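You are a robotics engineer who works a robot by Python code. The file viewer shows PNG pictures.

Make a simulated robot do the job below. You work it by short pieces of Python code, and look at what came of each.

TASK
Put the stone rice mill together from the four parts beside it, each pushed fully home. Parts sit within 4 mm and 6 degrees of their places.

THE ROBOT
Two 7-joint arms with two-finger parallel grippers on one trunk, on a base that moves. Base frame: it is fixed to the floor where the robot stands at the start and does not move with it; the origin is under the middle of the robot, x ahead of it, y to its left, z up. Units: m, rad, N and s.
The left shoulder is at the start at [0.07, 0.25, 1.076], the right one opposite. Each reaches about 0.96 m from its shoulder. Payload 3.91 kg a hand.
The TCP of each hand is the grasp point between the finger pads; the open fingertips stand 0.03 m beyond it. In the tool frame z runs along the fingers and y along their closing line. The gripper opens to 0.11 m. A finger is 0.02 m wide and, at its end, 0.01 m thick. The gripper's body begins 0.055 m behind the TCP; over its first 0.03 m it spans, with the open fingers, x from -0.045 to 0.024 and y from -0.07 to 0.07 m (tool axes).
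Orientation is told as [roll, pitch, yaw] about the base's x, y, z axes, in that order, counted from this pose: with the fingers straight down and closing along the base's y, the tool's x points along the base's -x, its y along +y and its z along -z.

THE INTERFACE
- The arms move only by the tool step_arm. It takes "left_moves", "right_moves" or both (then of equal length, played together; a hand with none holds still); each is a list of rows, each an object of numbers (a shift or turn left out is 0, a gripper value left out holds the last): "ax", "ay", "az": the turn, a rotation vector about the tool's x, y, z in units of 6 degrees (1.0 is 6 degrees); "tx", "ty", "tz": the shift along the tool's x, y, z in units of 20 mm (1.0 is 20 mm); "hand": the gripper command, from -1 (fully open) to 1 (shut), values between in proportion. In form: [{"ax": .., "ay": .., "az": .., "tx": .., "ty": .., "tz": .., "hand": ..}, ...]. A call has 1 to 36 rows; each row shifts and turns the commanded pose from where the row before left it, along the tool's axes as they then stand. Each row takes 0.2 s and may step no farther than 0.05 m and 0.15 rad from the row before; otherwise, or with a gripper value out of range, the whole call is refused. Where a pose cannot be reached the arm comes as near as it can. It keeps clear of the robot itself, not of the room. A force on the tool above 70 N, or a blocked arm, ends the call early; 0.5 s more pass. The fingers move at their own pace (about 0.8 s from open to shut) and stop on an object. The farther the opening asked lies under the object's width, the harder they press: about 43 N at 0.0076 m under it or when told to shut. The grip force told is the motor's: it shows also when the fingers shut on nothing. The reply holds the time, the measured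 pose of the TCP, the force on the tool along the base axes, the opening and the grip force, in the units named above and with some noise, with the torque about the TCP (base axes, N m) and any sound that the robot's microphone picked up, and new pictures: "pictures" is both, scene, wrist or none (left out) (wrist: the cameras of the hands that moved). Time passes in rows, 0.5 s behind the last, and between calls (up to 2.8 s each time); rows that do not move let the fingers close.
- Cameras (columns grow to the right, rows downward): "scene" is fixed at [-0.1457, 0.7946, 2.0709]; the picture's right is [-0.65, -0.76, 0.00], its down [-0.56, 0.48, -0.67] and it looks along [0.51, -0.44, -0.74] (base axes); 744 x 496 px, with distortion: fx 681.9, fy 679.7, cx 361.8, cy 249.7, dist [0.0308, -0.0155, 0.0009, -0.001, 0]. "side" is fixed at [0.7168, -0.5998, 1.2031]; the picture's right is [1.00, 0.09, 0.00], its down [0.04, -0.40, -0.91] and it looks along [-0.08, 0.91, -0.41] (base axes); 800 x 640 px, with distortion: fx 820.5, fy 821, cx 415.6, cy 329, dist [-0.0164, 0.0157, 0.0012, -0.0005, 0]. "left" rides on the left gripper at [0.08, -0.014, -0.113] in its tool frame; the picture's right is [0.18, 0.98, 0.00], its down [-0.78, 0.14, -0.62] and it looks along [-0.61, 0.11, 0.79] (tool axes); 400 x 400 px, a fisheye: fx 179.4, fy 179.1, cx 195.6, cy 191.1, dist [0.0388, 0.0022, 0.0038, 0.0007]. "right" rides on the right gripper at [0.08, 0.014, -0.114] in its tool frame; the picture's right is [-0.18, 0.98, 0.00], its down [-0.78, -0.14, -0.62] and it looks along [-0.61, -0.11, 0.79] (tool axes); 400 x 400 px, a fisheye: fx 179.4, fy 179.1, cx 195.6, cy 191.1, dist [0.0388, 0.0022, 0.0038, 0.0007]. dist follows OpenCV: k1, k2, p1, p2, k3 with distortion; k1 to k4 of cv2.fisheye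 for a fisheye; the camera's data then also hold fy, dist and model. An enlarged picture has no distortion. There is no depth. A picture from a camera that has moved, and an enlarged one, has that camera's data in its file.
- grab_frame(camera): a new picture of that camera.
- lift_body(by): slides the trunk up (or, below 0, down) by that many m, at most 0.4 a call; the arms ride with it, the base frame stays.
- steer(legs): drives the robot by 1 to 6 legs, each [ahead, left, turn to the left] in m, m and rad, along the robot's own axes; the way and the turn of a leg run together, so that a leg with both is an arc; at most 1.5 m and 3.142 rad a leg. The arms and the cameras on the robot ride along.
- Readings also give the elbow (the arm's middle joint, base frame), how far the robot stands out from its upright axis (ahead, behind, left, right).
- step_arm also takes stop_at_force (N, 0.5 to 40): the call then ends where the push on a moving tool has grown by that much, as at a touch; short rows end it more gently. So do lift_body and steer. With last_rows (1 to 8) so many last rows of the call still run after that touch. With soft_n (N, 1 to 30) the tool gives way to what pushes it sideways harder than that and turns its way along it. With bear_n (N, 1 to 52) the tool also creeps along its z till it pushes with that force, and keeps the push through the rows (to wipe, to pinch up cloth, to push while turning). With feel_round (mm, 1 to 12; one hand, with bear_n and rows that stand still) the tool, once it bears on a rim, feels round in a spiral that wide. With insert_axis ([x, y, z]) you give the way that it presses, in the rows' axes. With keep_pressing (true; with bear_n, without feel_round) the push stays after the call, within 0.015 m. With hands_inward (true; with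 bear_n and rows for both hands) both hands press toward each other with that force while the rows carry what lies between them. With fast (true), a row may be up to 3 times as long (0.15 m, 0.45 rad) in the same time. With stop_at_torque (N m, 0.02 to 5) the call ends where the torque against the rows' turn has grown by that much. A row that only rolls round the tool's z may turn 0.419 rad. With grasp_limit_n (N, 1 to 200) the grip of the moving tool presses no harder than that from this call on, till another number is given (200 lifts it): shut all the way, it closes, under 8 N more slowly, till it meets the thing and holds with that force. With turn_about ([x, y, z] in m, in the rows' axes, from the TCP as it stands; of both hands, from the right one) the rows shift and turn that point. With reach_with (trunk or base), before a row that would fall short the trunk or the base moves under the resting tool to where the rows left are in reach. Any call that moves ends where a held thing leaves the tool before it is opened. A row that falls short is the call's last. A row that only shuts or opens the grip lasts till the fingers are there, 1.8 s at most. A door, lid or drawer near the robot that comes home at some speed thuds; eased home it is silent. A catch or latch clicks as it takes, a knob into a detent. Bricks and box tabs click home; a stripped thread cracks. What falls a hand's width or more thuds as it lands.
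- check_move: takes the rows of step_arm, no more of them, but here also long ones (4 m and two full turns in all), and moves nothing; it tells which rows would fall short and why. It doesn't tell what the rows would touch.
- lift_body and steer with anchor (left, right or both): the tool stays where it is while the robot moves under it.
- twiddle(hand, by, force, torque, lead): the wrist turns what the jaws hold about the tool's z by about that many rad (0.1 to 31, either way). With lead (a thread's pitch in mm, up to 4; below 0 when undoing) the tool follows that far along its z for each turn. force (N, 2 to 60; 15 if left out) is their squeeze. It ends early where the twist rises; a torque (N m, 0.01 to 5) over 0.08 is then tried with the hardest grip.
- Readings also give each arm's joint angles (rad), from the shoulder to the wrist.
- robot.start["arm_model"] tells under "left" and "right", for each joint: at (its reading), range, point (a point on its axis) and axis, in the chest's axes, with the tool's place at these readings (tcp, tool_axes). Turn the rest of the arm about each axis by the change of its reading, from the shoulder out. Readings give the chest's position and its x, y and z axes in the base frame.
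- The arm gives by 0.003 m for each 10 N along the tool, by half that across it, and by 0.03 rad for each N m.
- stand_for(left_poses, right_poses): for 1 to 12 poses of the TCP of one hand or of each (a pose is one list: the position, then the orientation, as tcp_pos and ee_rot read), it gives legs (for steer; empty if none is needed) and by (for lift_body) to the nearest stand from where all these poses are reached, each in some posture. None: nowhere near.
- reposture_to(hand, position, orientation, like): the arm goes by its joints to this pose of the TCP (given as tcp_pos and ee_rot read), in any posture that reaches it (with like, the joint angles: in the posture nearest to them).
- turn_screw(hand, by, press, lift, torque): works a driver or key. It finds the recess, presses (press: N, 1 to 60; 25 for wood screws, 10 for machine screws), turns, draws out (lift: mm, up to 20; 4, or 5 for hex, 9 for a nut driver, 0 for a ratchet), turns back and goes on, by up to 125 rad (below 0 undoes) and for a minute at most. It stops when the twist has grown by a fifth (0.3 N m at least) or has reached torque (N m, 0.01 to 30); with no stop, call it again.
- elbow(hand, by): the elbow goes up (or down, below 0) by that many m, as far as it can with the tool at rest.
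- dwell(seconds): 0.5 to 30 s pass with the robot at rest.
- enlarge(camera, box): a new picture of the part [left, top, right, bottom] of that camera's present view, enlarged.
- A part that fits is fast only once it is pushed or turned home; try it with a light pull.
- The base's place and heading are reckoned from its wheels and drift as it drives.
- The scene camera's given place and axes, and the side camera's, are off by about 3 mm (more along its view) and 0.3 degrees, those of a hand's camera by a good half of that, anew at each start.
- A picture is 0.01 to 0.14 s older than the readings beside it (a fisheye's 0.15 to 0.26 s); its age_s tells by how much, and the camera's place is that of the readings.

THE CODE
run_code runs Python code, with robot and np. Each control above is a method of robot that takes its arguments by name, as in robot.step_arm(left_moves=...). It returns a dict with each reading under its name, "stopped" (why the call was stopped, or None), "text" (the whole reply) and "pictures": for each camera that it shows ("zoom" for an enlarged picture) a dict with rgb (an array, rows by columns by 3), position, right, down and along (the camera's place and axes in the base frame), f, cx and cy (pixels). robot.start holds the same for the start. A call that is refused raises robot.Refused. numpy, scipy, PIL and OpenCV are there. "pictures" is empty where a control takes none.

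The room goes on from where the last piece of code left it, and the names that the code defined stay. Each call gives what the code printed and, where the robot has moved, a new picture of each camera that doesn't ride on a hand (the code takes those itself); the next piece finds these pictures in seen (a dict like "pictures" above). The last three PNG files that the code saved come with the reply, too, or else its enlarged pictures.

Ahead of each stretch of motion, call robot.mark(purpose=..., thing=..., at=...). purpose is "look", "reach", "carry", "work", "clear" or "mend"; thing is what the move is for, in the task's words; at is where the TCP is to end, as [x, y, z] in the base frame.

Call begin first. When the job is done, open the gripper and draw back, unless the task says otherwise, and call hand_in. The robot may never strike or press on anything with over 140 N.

Request:
begin()

```text
The code runs in /workdir/runs/start0.
time: 0.0
left_tcp_pos: [0.5964, 0.4005, 1.0193]
left_ee_rot: [0.0, 0.001, 0.0]
left_contact_force: [0.1, -0.5, -0.3]
left_ft_torque: [-0.01, -0.01, 0.04]
left_width: 0.1102
left_grasp_force: 0.0
left_joint angles: [1.438, 0.984, -1.019, 1.62, 1.511, -2.011, 0.602]
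left_elbow: [0.304, 0.5737, 1.0536]
right_tcp_pos: [0.4846, -0.1242, 1.0627]
right_ee_rot: [-0.003, 0.002, 0.002]
right_contact_force: [0.0, 0.2, -0.1]
right_ft_torque: [0.01, -0.01, 0.02]
right_width: 0.1101
right_grasp_force: 0.0
right_joint angles: [1.595, 0.576, -1.098, 1.955, -1.358, 2.011, -1.71]
right_elbow: [0.4162, -0.4528, 1.0938]
trunk travel left (down, up): [-0.511, 0.429]
robot x, y, heading: [0.0, 0.0013, 0.003]
stands out: [0.654, 0.29, 0.657, 0.532]
chest position: [0.0048, 0.0005, 1.0751]
chest axes: [[1.0, 0.0, -0.004], [0.0, 1.0, -0.0008], [0.004, 0.0008, 1.0]]
at 0 s; pictures: scene, side
```

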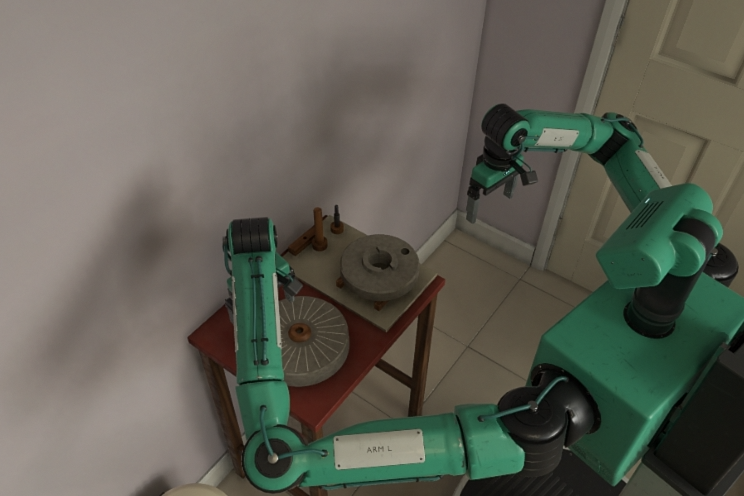

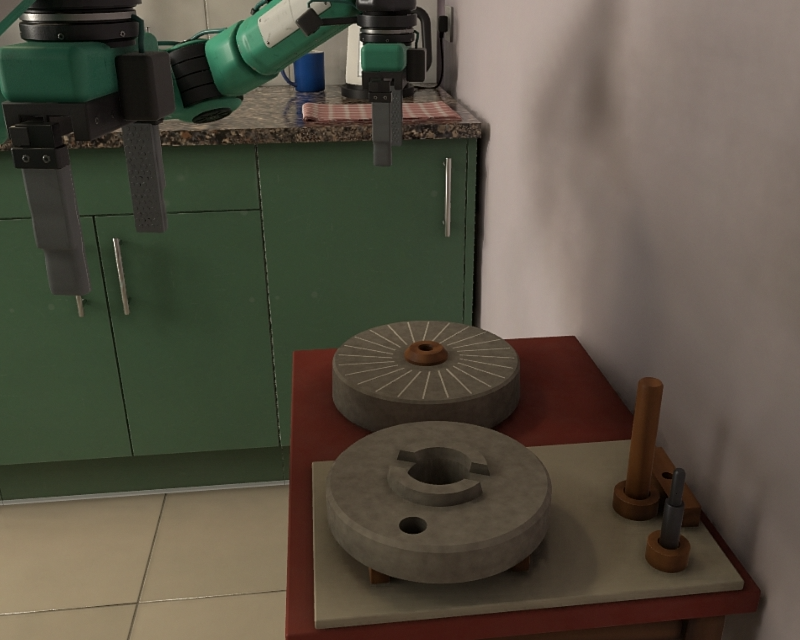

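```python
print(robot.start.keys())
print(robot.start['arm_model'])
from PIL import Image
def save(p,name): Image.fromarray(p['rgb']).save(name)
z1=robot.enlarge(camera='side',box=[580,360,780,600])
print(z1['text']); print({k:v for k,v in z1['pictures']['zoom'].items() if k!='rgb'})
z2=robot.enlarge(camera='side',box=[310,390,570,610])
z3=robot.enlarge(camera='scene',box=[270,190,450,340])
```

```text
dict_keys(['stopped', 'text', 'time', 'left_tcp_pos', 'left_ee_rot', 'left_contact_force', 'left_ft_torque', 'left_width', 'left_grasp_force', 'left_joint angles', 'left_elbow', 'right_tcp_pos', 'right_ee_rot', 'right_contact_force', 'right_ft_torque', 'right_width', 'right_grasp_force', 'right_joint angles', 'right_elbow', 'trunk travel left (down, up)', 'robot x, y, heading', 'stands out', 'chest position', 'chest axes', 'pictures', 'arm_model'])
{'left': {'at': [1.43885, 0.98402, -1.02014, 1.61914, 1.51128, -2.01132, 0.60161], 'range': [[-1.15192, 2.96706], [-0.40143, 2.56563], [-2.56563, 2.56563], [0.03491, 2.51327], [-2.86234, 2.86234], [-2.00713, 2.00713], [-3.00197, 3.00197]], 'point': [[0.0657, 0.1735, 0.0007], [0.0657, 0.2491, 0.0008], [0.1316, 0.349, -0.0076], [0.3008, 0.5728, -0.0186], [0.4005, 0.5284, 0.0314], [0.5875, 0.3996, 0.1398], [0.5879, 0.3996, 0.0848]], 'axis': [[0.0, -1.0, -0.0008], [0.1277, -0.0008, 0.9918], [-0.5491, -0.8328, 0.07], [0.3234, -0.289, -0.9011], [-0.7432, 0.5118, -0.4309], [-0.5654, -0.8248, -0.0045], [-0.0066, -0.0009, 1.0]], 'slides': [False, False, False, False, False, False, False], 'tcp': [0.5888, 0.3998, -0.0502], 'tool_axes': [[-1.0, -0.0006, -0.0066], [-0.0006, 1.0, 0.0009], [0.0066, 0.0009, -1.0]]}, 'right': {'at': [1.59488, 0.57544, -1.09711, 1.95494, -1.35787, 2.01062, -1.71007], 'range': [[-1.15192, 2.96706], [-0.40143, 2.56563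], [-2.56563, 2.56563], [0.03491, 2.51327], [-2.86234, 2.86234], [-2.00713, 2.00713], [-3.00197, 3.00197]], 'point': [[0.0657, -0.1753, 0.0004], [0.0657, -0.2509, 0.0004], [0.1664, -0.3162, 0.0032], [0.4106, -0.4537, 0.019], [0.4442, -0.3521, 0.0736], [0.4751, -0.1267, 0.181], [0.4755, -0.1267, 0.126]], 'axis': [[0.0, -1.0, -0.0008], [0.028, 0.0008, -0.9996], [0.8386, -0.5443, 0.0231], [-0.2731, -0.3834, 0.8823], [0.1227, 0.8958, 0.4272], [-0.9903, 0.1389, -0.0067], [0.0069, 0.0007, -1.0]], 'slides': [False, False, False, False, False, False, False], 'tcp': [0.4764, -0.1266, -0.009], 'tool_axes': [[-1.0, 0.0, -0.0069], [0.0, 1.0, 0.0007], [0.0069, 0.0007, -1.0]]}}
2.66 times; it has an f, cx and cy of its own
{'position': array([ 0.7168, -0.5998,  1.2031]), 'right': array([0.9962, 0.0868, 0.    ]), 'down': array([ 0.0352, -0.4046, -0.9138]), 'along': array([-0.0793,  0.9104, -0.4061]), 'f': 2183.2, 'cx': -305.6, 'cy': -82.3, 'age_s': 0.078}
at 0 s; pictures: 002_zoom.png, 003_zoom.png, 004_zoom.png
```

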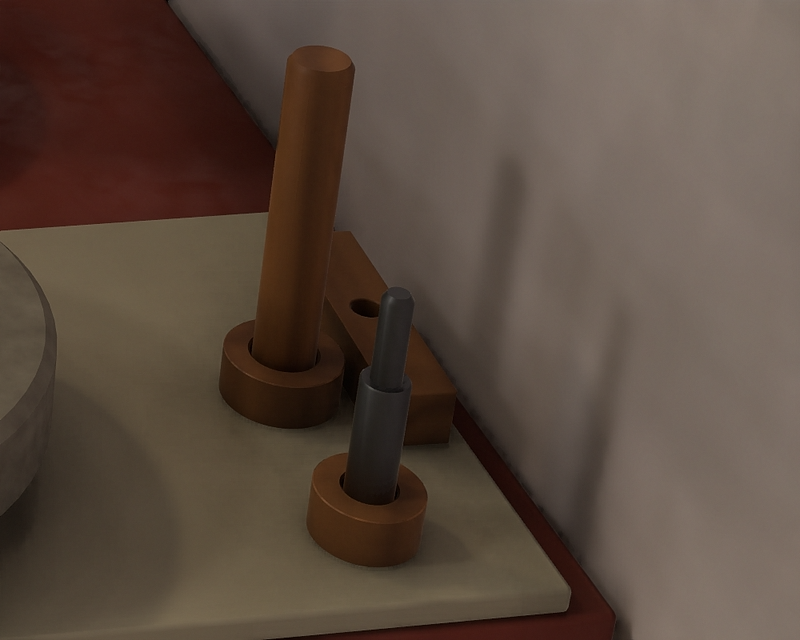

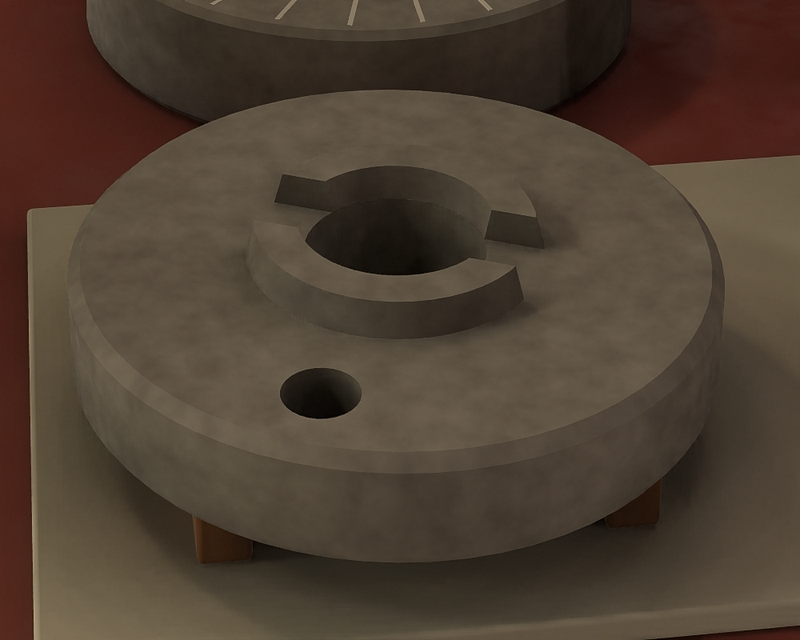

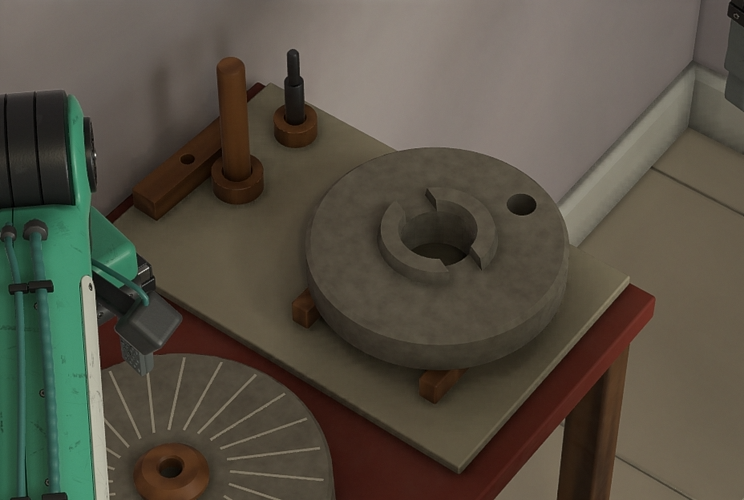

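```python
Z={}
def zoom(cam,box,name):
    r=robot.enlarge(camera=cam,box=box); p=r['pictures']['zoom']; Z[name]=p; save(p,name+'.png'); return p
Z['s_parts']=z1['pictures']['zoom'];Z['s_run']=z2['pictures']['zoom'];Z['c_all']=z3['pictures']['zoom']
zoom('side',[320,300,530,450],'s_bed')
for c in ['left','right']:
    r=robot.grab_frame(camera=c); p=r['pictures'][c]; Z[c+'0']=p
    print({k:v for k,v in p.items() if k!='rgb'})
    Image.fromarray(p['rgb']).resize((800,800),Image.LANCZOS).save(c+'0.png')
print({k:v for k,v in robot.start['pictures']['side'].items() if k!='rgb'})
print({k:v for k,v in robot.start['pictures']['scene'].items() if k!='rgb'})
```

```text
{'position': array([0.5188, 0.3857, 1.1338]), 'right': array([-0.1779,  0.9841, -0.0022]), 'down': array([0.7767, 0.1418, 0.6137]), 'along': array([ 0.6043,  0.1075, -0.7895]), 'f': 179.4, 'cx': 195.6, 'cy': 191.1, 'fy': 179.1, 'dist': array([0.0388, 0.0022, 0.0038, 0.0007]), 'model': 'fisheye', 'age_s': 0.211}
{'position': array([ 0.4065, -0.1103,  1.1776]), 'right': array([ 0.1797,  0.9837, -0.001 ]), 'down': array([ 0.7763, -0.1412,  0.6143]), 'along': array([ 0.6042, -0.1111, -0.7891]), 'f': 179.4, 'cx': 195.6, 'cy': 191.1, 'fy': 179.1, 'dist': array([0.0388, 0.0022, 0.0038, 0.0007]), 'model': 'fisheye', 'age_s': 0.238}
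{'position': array([ 0.7168, -0.5998,  1.2031]), 'right': array([0.9962, 0.0868, 0.    ]), 'down': array([ 0.0352, -0.4046, -0.9138]), 'along': array([-0.0793,  0.9104, -0.4061]), 'f': 820.5, 'cx': 415.6, 'cy': 329.0, 'fy': 821.0, 'dist': array([-0.0164,  0.0157,  0.0012, -0.0005,  0.    ]), 'model': 'radial', 'age_s': 0.078}
{'position': array([-0.1457,  0.7946,  2.0709]), 'right': array([-0.6537, -0.7567,  0.    ]), 'down': array([-0.5594,  0.4833, -0.6734]), 'along': array([ 0.5096, -0.4402, -0.7393]), 'f': 681.9, 'cx': 361.8, 'cy': 249.7, 'fy': 679.7, 'dist': array([ 0.0308, -0.0155,  0.0009, -0.001 ,  0.    ]), 'model': 'radial', 'age_s': 0.111}
at 0 s; pictures: s_bed.png, left0.png, right0.png
```

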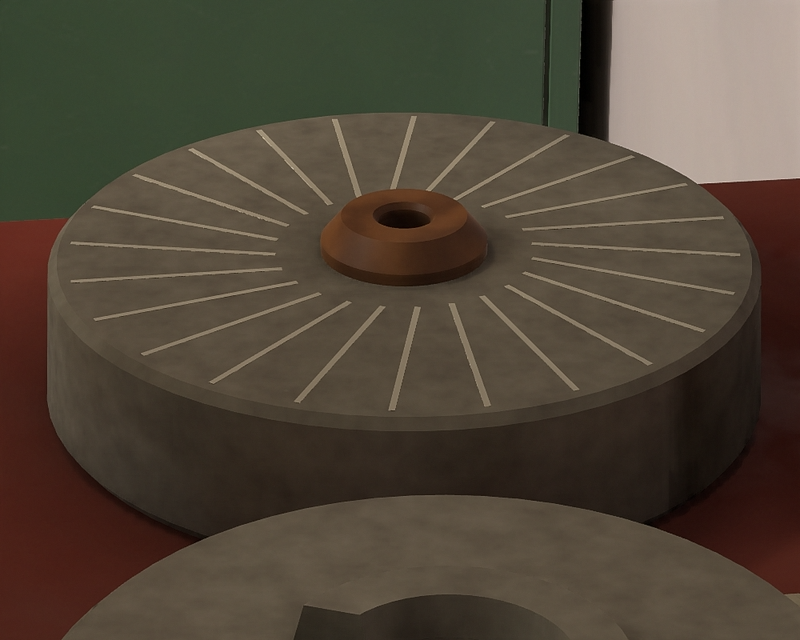

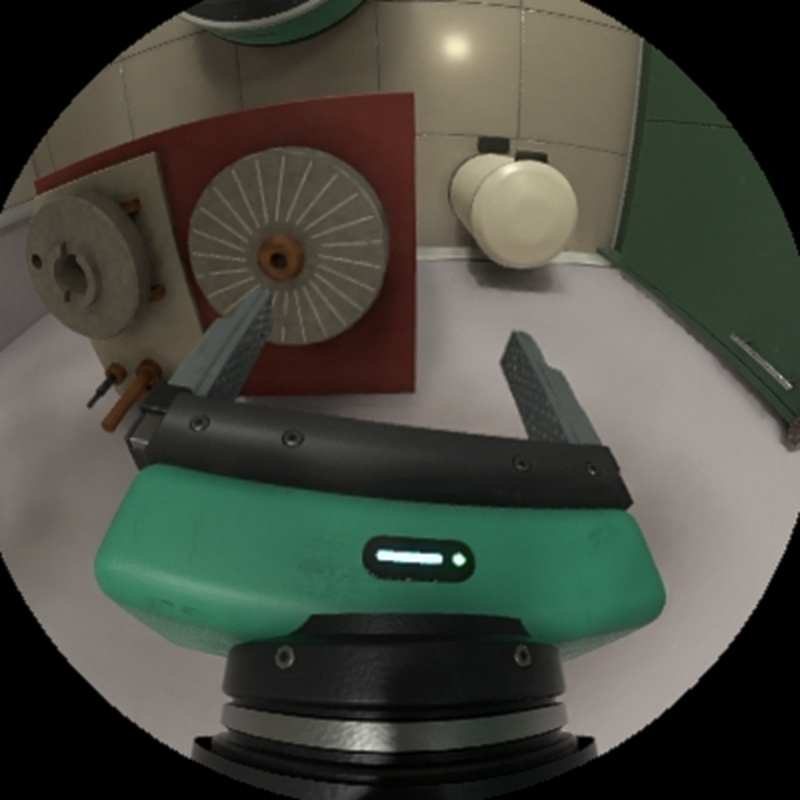

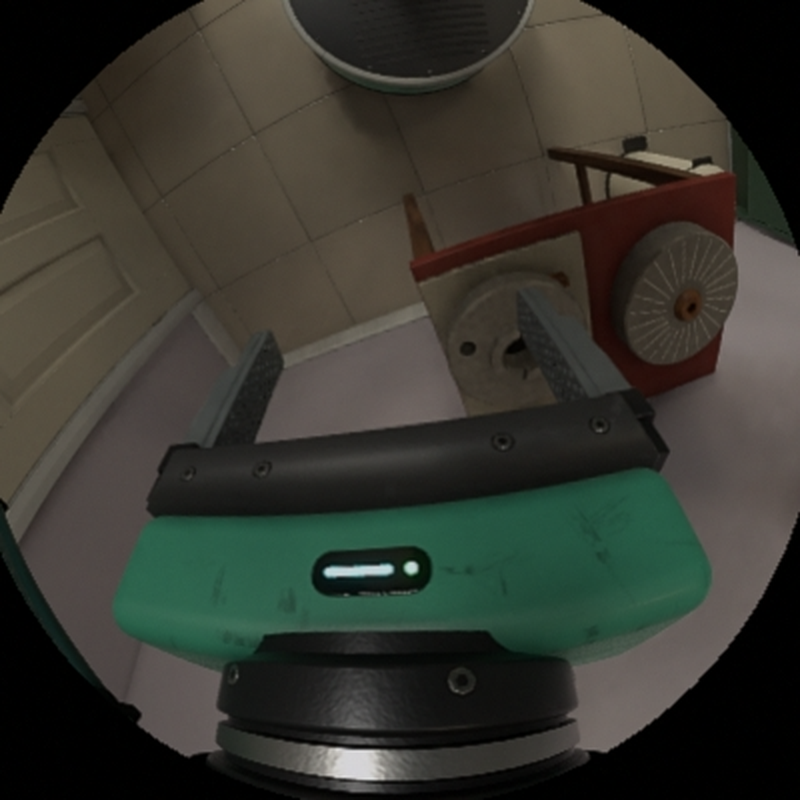

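```python
zoom('scene',[280,195,370,265],'c_parts')
zoom('scene',[330,225,430,315],'c_run')
zoom('scene',[260,290,360,390],'c_bed')
for n in ['c_parts','c_run','c_bed']: print(n,Z[n]['rgb'].shape,Z[n]['f'],Z[n]['cx'],Z[n]['cy'])
```

```text
c_parts (500, 744, 3) 4856.8 633.8 390.6
c_run (500, 744, 3) 3779.6 271.0 137.5
c_bed (500, 744, 3) 3407.8 630.3 -201.9
at 0 s; pictures: c_parts.png, c_run.png, c_bed.png
```

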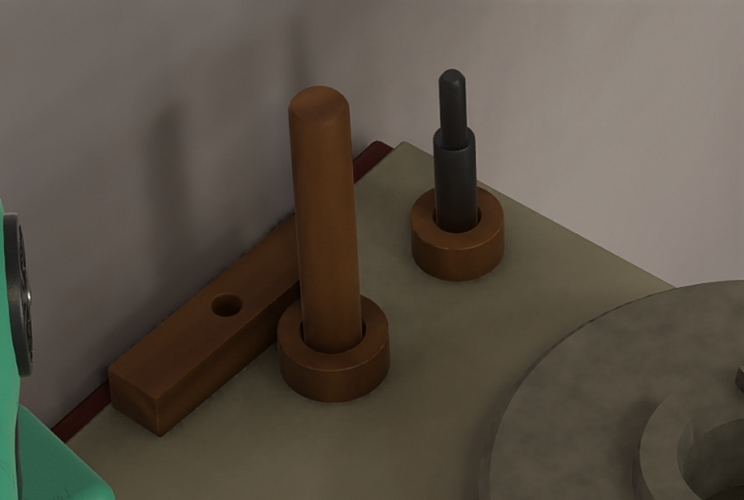

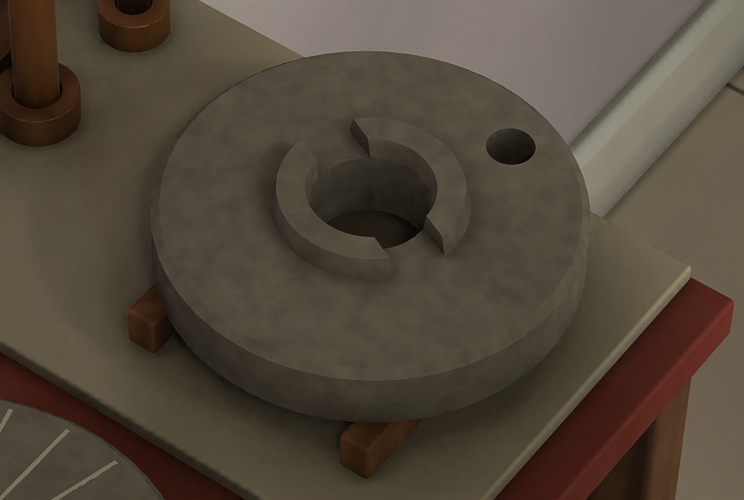

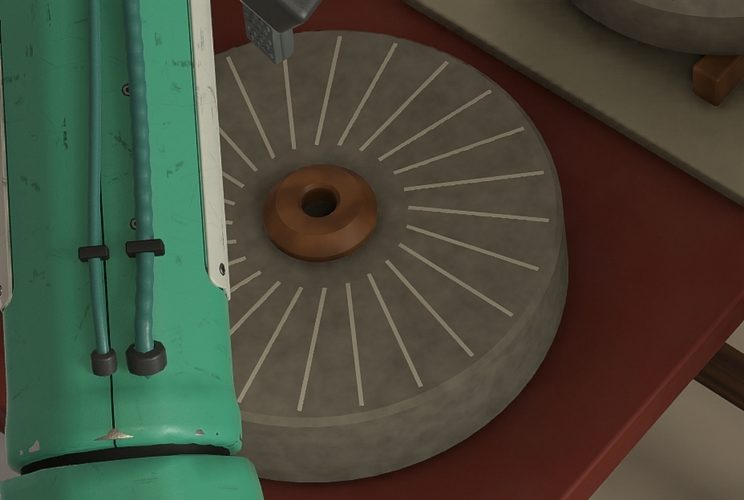

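```python
import cv2
def ray(p,u,v):
    m=p.get('model')
    if m=='fisheye':
        K=np.array([[p['f'],0,p['cx']],[0,p['fy'],p['cy']],[0,0,1]])
        x,y=cv2.fisheye.undistortPoints(np.array([[[u,v]]],float),K,np.array(p['dist'],float))[0,0]
    elif m=='radial':
        K=np.array([[p['f'],0,p['cx']],[0,p['fy'],p['cy']],[0,0,1]])
        x,y=cv2.undistortPoints(np.array([[[u,v]]],float),K,np.array(p['dist'],float))[0,0]
    else: x,y=(u-p['cx'])/p['f'],(v-p['cy'])/p['f']
    d=x*np.array(p['right'])+y*np.array(p['down'])+np.array(p['along'])
    return np.array(p['position']),d/np.linalg.norm(d)
def proj(p,X):
    X=np.atleast_2d(X)-np.array(p['position'])
    c=np.stack([X@np.array(p['right']),X@np.array(p['down']),X@np.array(p['along'])],1)
    m=p.get('model')
    if m:
        K=np.array([[p['f'],0,p['cx']],[0,p['fy'],p['cy']],[0,0,1]])
        if m=='fisheye': return cv2.fisheye.projectPoints(c[None],np.zeros(3),np.zeros(3),K,np.array(p['dist'],float))[0][0]
        return cv2.projectPoints(c,np.zeros(3),np.zeros(3),K,np.array(p['dist'],float))[0][:,0]
    return np.stack([c[:,0]/c[:,2]*p['f']+p['cx'],c[:,1]/c[:,2]*p['f']+p['cy']],1)
def tri(*obs):
    A=np.zeros((3,3));b=np.zeros(3);R=[]
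    for n,u,v in obs:
        o,d=ray(Z[n] if isinstance(n,str) else n,u,v);M=np.eye(3)-np.outer(d,d);A+=M;b+=M@o;R.append((o,M))
    X=np.linalg.solve(A,b)
    return X.round(4),[round(float(np.linalg.norm(M@(X-o)))*1000,1) for o,M in R]
def onz(n,u,v,z):
    o,d=ray(Z[n] if isinstance(n,str) else n,u,v);return o+d*(z-o[2])/d[2]
print('bush hole',tri(('s_bed',402,215),('c_bed',320,200)))
print('bush hole3',tri(('s_bed',402,215),('c_bed',320,200),('left0',279/2-.25,260/2-.25),('right0',692/2-.25,307/2-.25)))
print('pin top',tri(('s_parts',398,293),('c_parts',452,75)))
print('pin shoulder',tri(('s_parts',385,380),('c_parts',454.5,138)))
print('pin holder top',tri(('s_parts',370,487),('c_parts',457,217)))
print('handle top',tri(('s_parts',321,58),('c_parts',319,103)))
print('handle holder top',tri(('s_parts',283,354),('c_parts',333,330)))
print('bar hole',tri(('s_parts',365,308),('c_parts',227,305)))
print('bar corner',tri(('s_parts',351,231),('c_parts',108,370)))
print('runner hole',tri(('s_run',320.5,393),('c_run',511,146)))
print('runner eye',tri(('s_run',396,219),('c_run',371,188)))
print('tray corner',tri(('s_parts',571,590),('c_parts',405,141)))
print('table corner',tri(('s_parts',615,612),('c_parts',377,140)))
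print('tray corner2',tri(('s_run',28,209),('c_all',460,467)))
```

```text
bush hole (array([0.6499, 0.2984, 0.778 ]), [0.9, 0.9])
bush hole3 (array([0.6495, 0.2954, 0.7811]), [1.8, 4.1, 5.2, 2.6])
pin top (array([ 0.8851, -0.0052,  0.8166]), [1.7, 1.7])
pin shoulder (array([ 0.8852, -0.0052,  0.7836]), [1.7, 1.7])
pin holder top (array([ 0.8856, -0.0051,  0.7411]), [1.9, 1.9])
handle top (array([0.8689, 0.0679, 0.8607]), [1.7, 1.7])
handle holder top (array([0.8694, 0.0679, 0.7413]), [1.4, 1.4])
bar hole (array([0.9021, 0.0926, 0.7461]), [1.6, 1.6])
bar corner (array([0.9062, 0.1458, 0.7455]), [2.5, 2.5])
runner hole (array([ 0.6665, -0.0525,  0.7826]), [0.4, 0.4])
runner eye (array([0.6829, 0.0201, 0.7936]), [0.9, 0.9])
tray corner (array([ 0.9463, -0.0276,  0.7222]), [2.2, 2.2])
table corner (array([ 0.9621, -0.0255,  0.7125]), [2.3, 2.3])
tray corner2 (array([0.5447, 0.1197, 0.7248]), [0.3, 0.3])
at 0 s; pictures: none, as the robot has not moved
```

```python
zoom('left',[85,65,205,185],'l_bed')
zoom('left',[5,85,105,225],'l_parts')
zoom('right',[200,95,380,215],'r_all')
for n in ['l_bed','l_parts','r_all']: print(n,Z[n]['rgb'].shape,{k:v for k,v in Z[n].items() if k!='rgb'})
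```

```text
l_bed (400, 400, 3) {'position': array([0.5188, 0.3857, 1.1338]), 'right': array([-0.1779,  0.9841, -0.0022]), 'down': array([0.7767, 0.1418, 0.6137]), 'along': array([ 0.6043,  0.1075, -0.7895]), 'f': 434.4, 'cx': 368.1, 'cy': 414.7, 'age_s': 0.211}
l_parts (400, 400, 3) {'position': array([0.5188, 0.3857, 1.1338]), 'right': array([-0.1779,  0.9841, -0.0022]), 'down': array([0.7767, 0.1418, 0.6137]), 'along': array([ 0.6043,  0.1075, -0.7895]), 'f': 164.2, 'cx': 351.9, 'cy': 351.9, 'age_s': 0.211}
r_all (400, 400, 3) {'position': array([ 0.4065, -0.1103,  1.1776]), 'right': array([ 0.1797,  0.9837, -0.001 ]), 'down': array([ 0.7763, -0.1412,  0.6143]), 'along': array([ 0.6042, -0.1111, -0.7891]), 'f': 235.2, 'cx': -6.0, 'cy': 282.6, 'age_s': 0.238}
at 0 s; pictures: l_bed.png, l_parts.png, r_all.png
```

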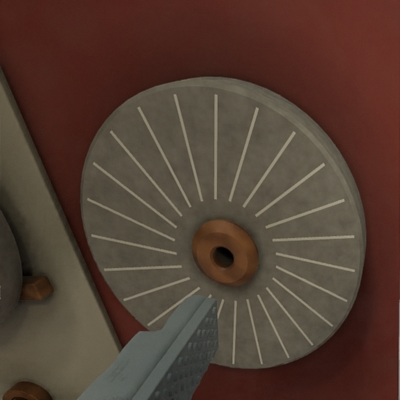

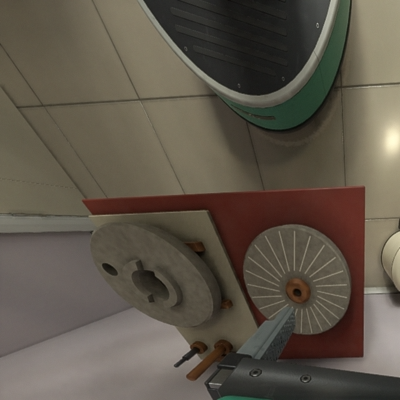

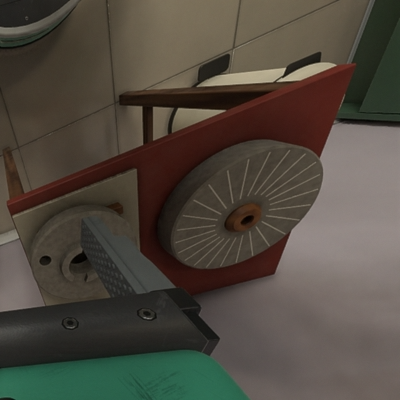

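```python
def zoomq(cam,box,name):
    r=robot.enlarge(camera=cam,box=box); p=r['pictures']['zoom']; Z[name]=p; return p
def mont(names,out,s=2,cols=2):
    ims=[Image.fromarray(Z[n]['rgb']).resize((Z[n]['rgb'].shape[1]*s,Z[n]['rgb'].shape[0]*s),Image.BICUBIC) for n in names]
    w,h=ims[0].size; rows=(len(ims)+cols-1)//cols
    M=Image.new('RGB',(w*min(cols,len(ims)),h*rows))
    for i,im in enumerate(ims): M.paste(im,((i%cols)*w,(i//cols)*h))
    a=np.array(M).astype(float); a=255*(a/255)**0.7
    Image.fromarray(a.astype(np.uint8)).save(out)
zoomq('left',[120,110,160,150],'l_bush')
zoomq('right',[330,140,360,170],'r_bush')
zoomq('left',[40,175,85,220],'l_pin')
zoomq('left',[12,115,55,158],'l_run')
zoomq('right',[220,155,275,200],'r_run')
mont(['l_bush','r_bush'],'m1.png');mont(['l_pin','l_run'],'m2.png');mont(['r_run'],'m3.png')
```

```text
at 0 s; pictures: m1.png, m2.png, m3.png
```

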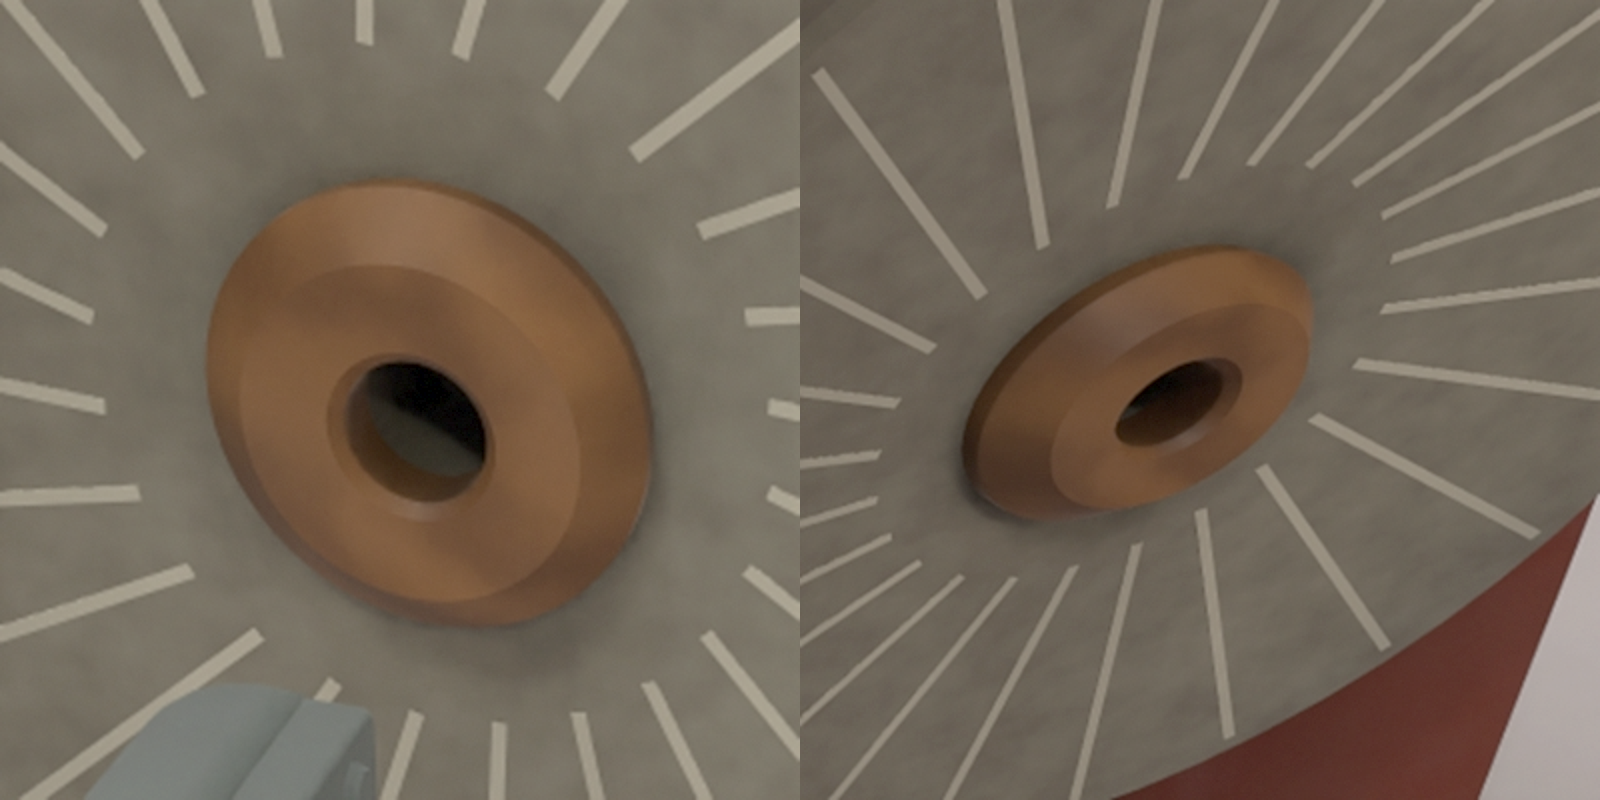

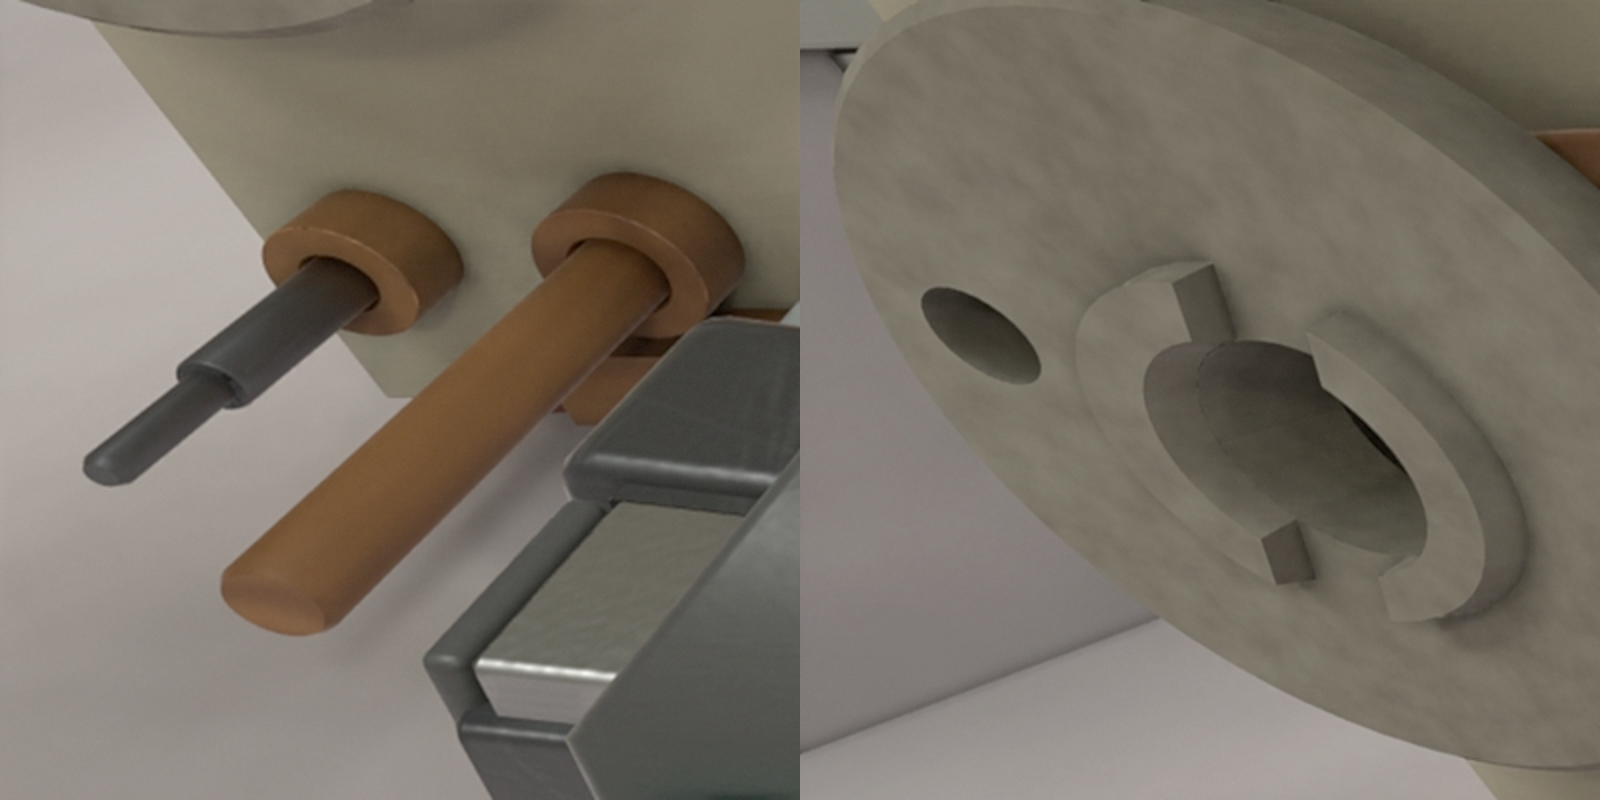

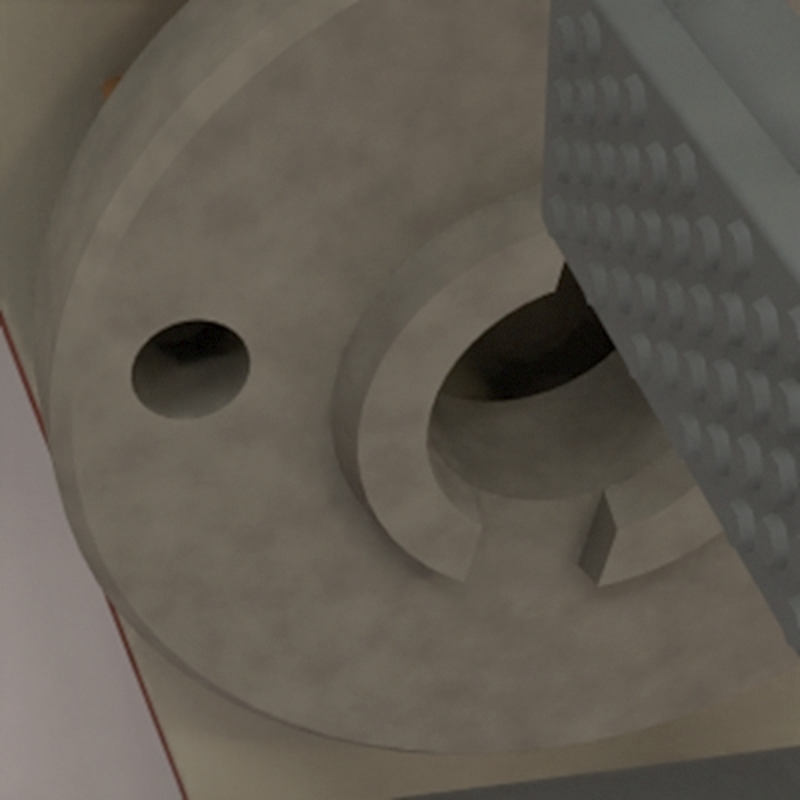

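```python
zoomq('side',[375,435,505,539],'s_eye')
zoomq('scene',[350,238,420,285],'c_eye')
zoomq('side',[380,320,470,392],'s_bush')
mont(['s_eye'],'m1.png');mont(['c_eye'],'m2.png');mont(['s_bush'],'m3.png')
```

```text
at 0 s; pictures: m1.png, m2.png, m3.png
```

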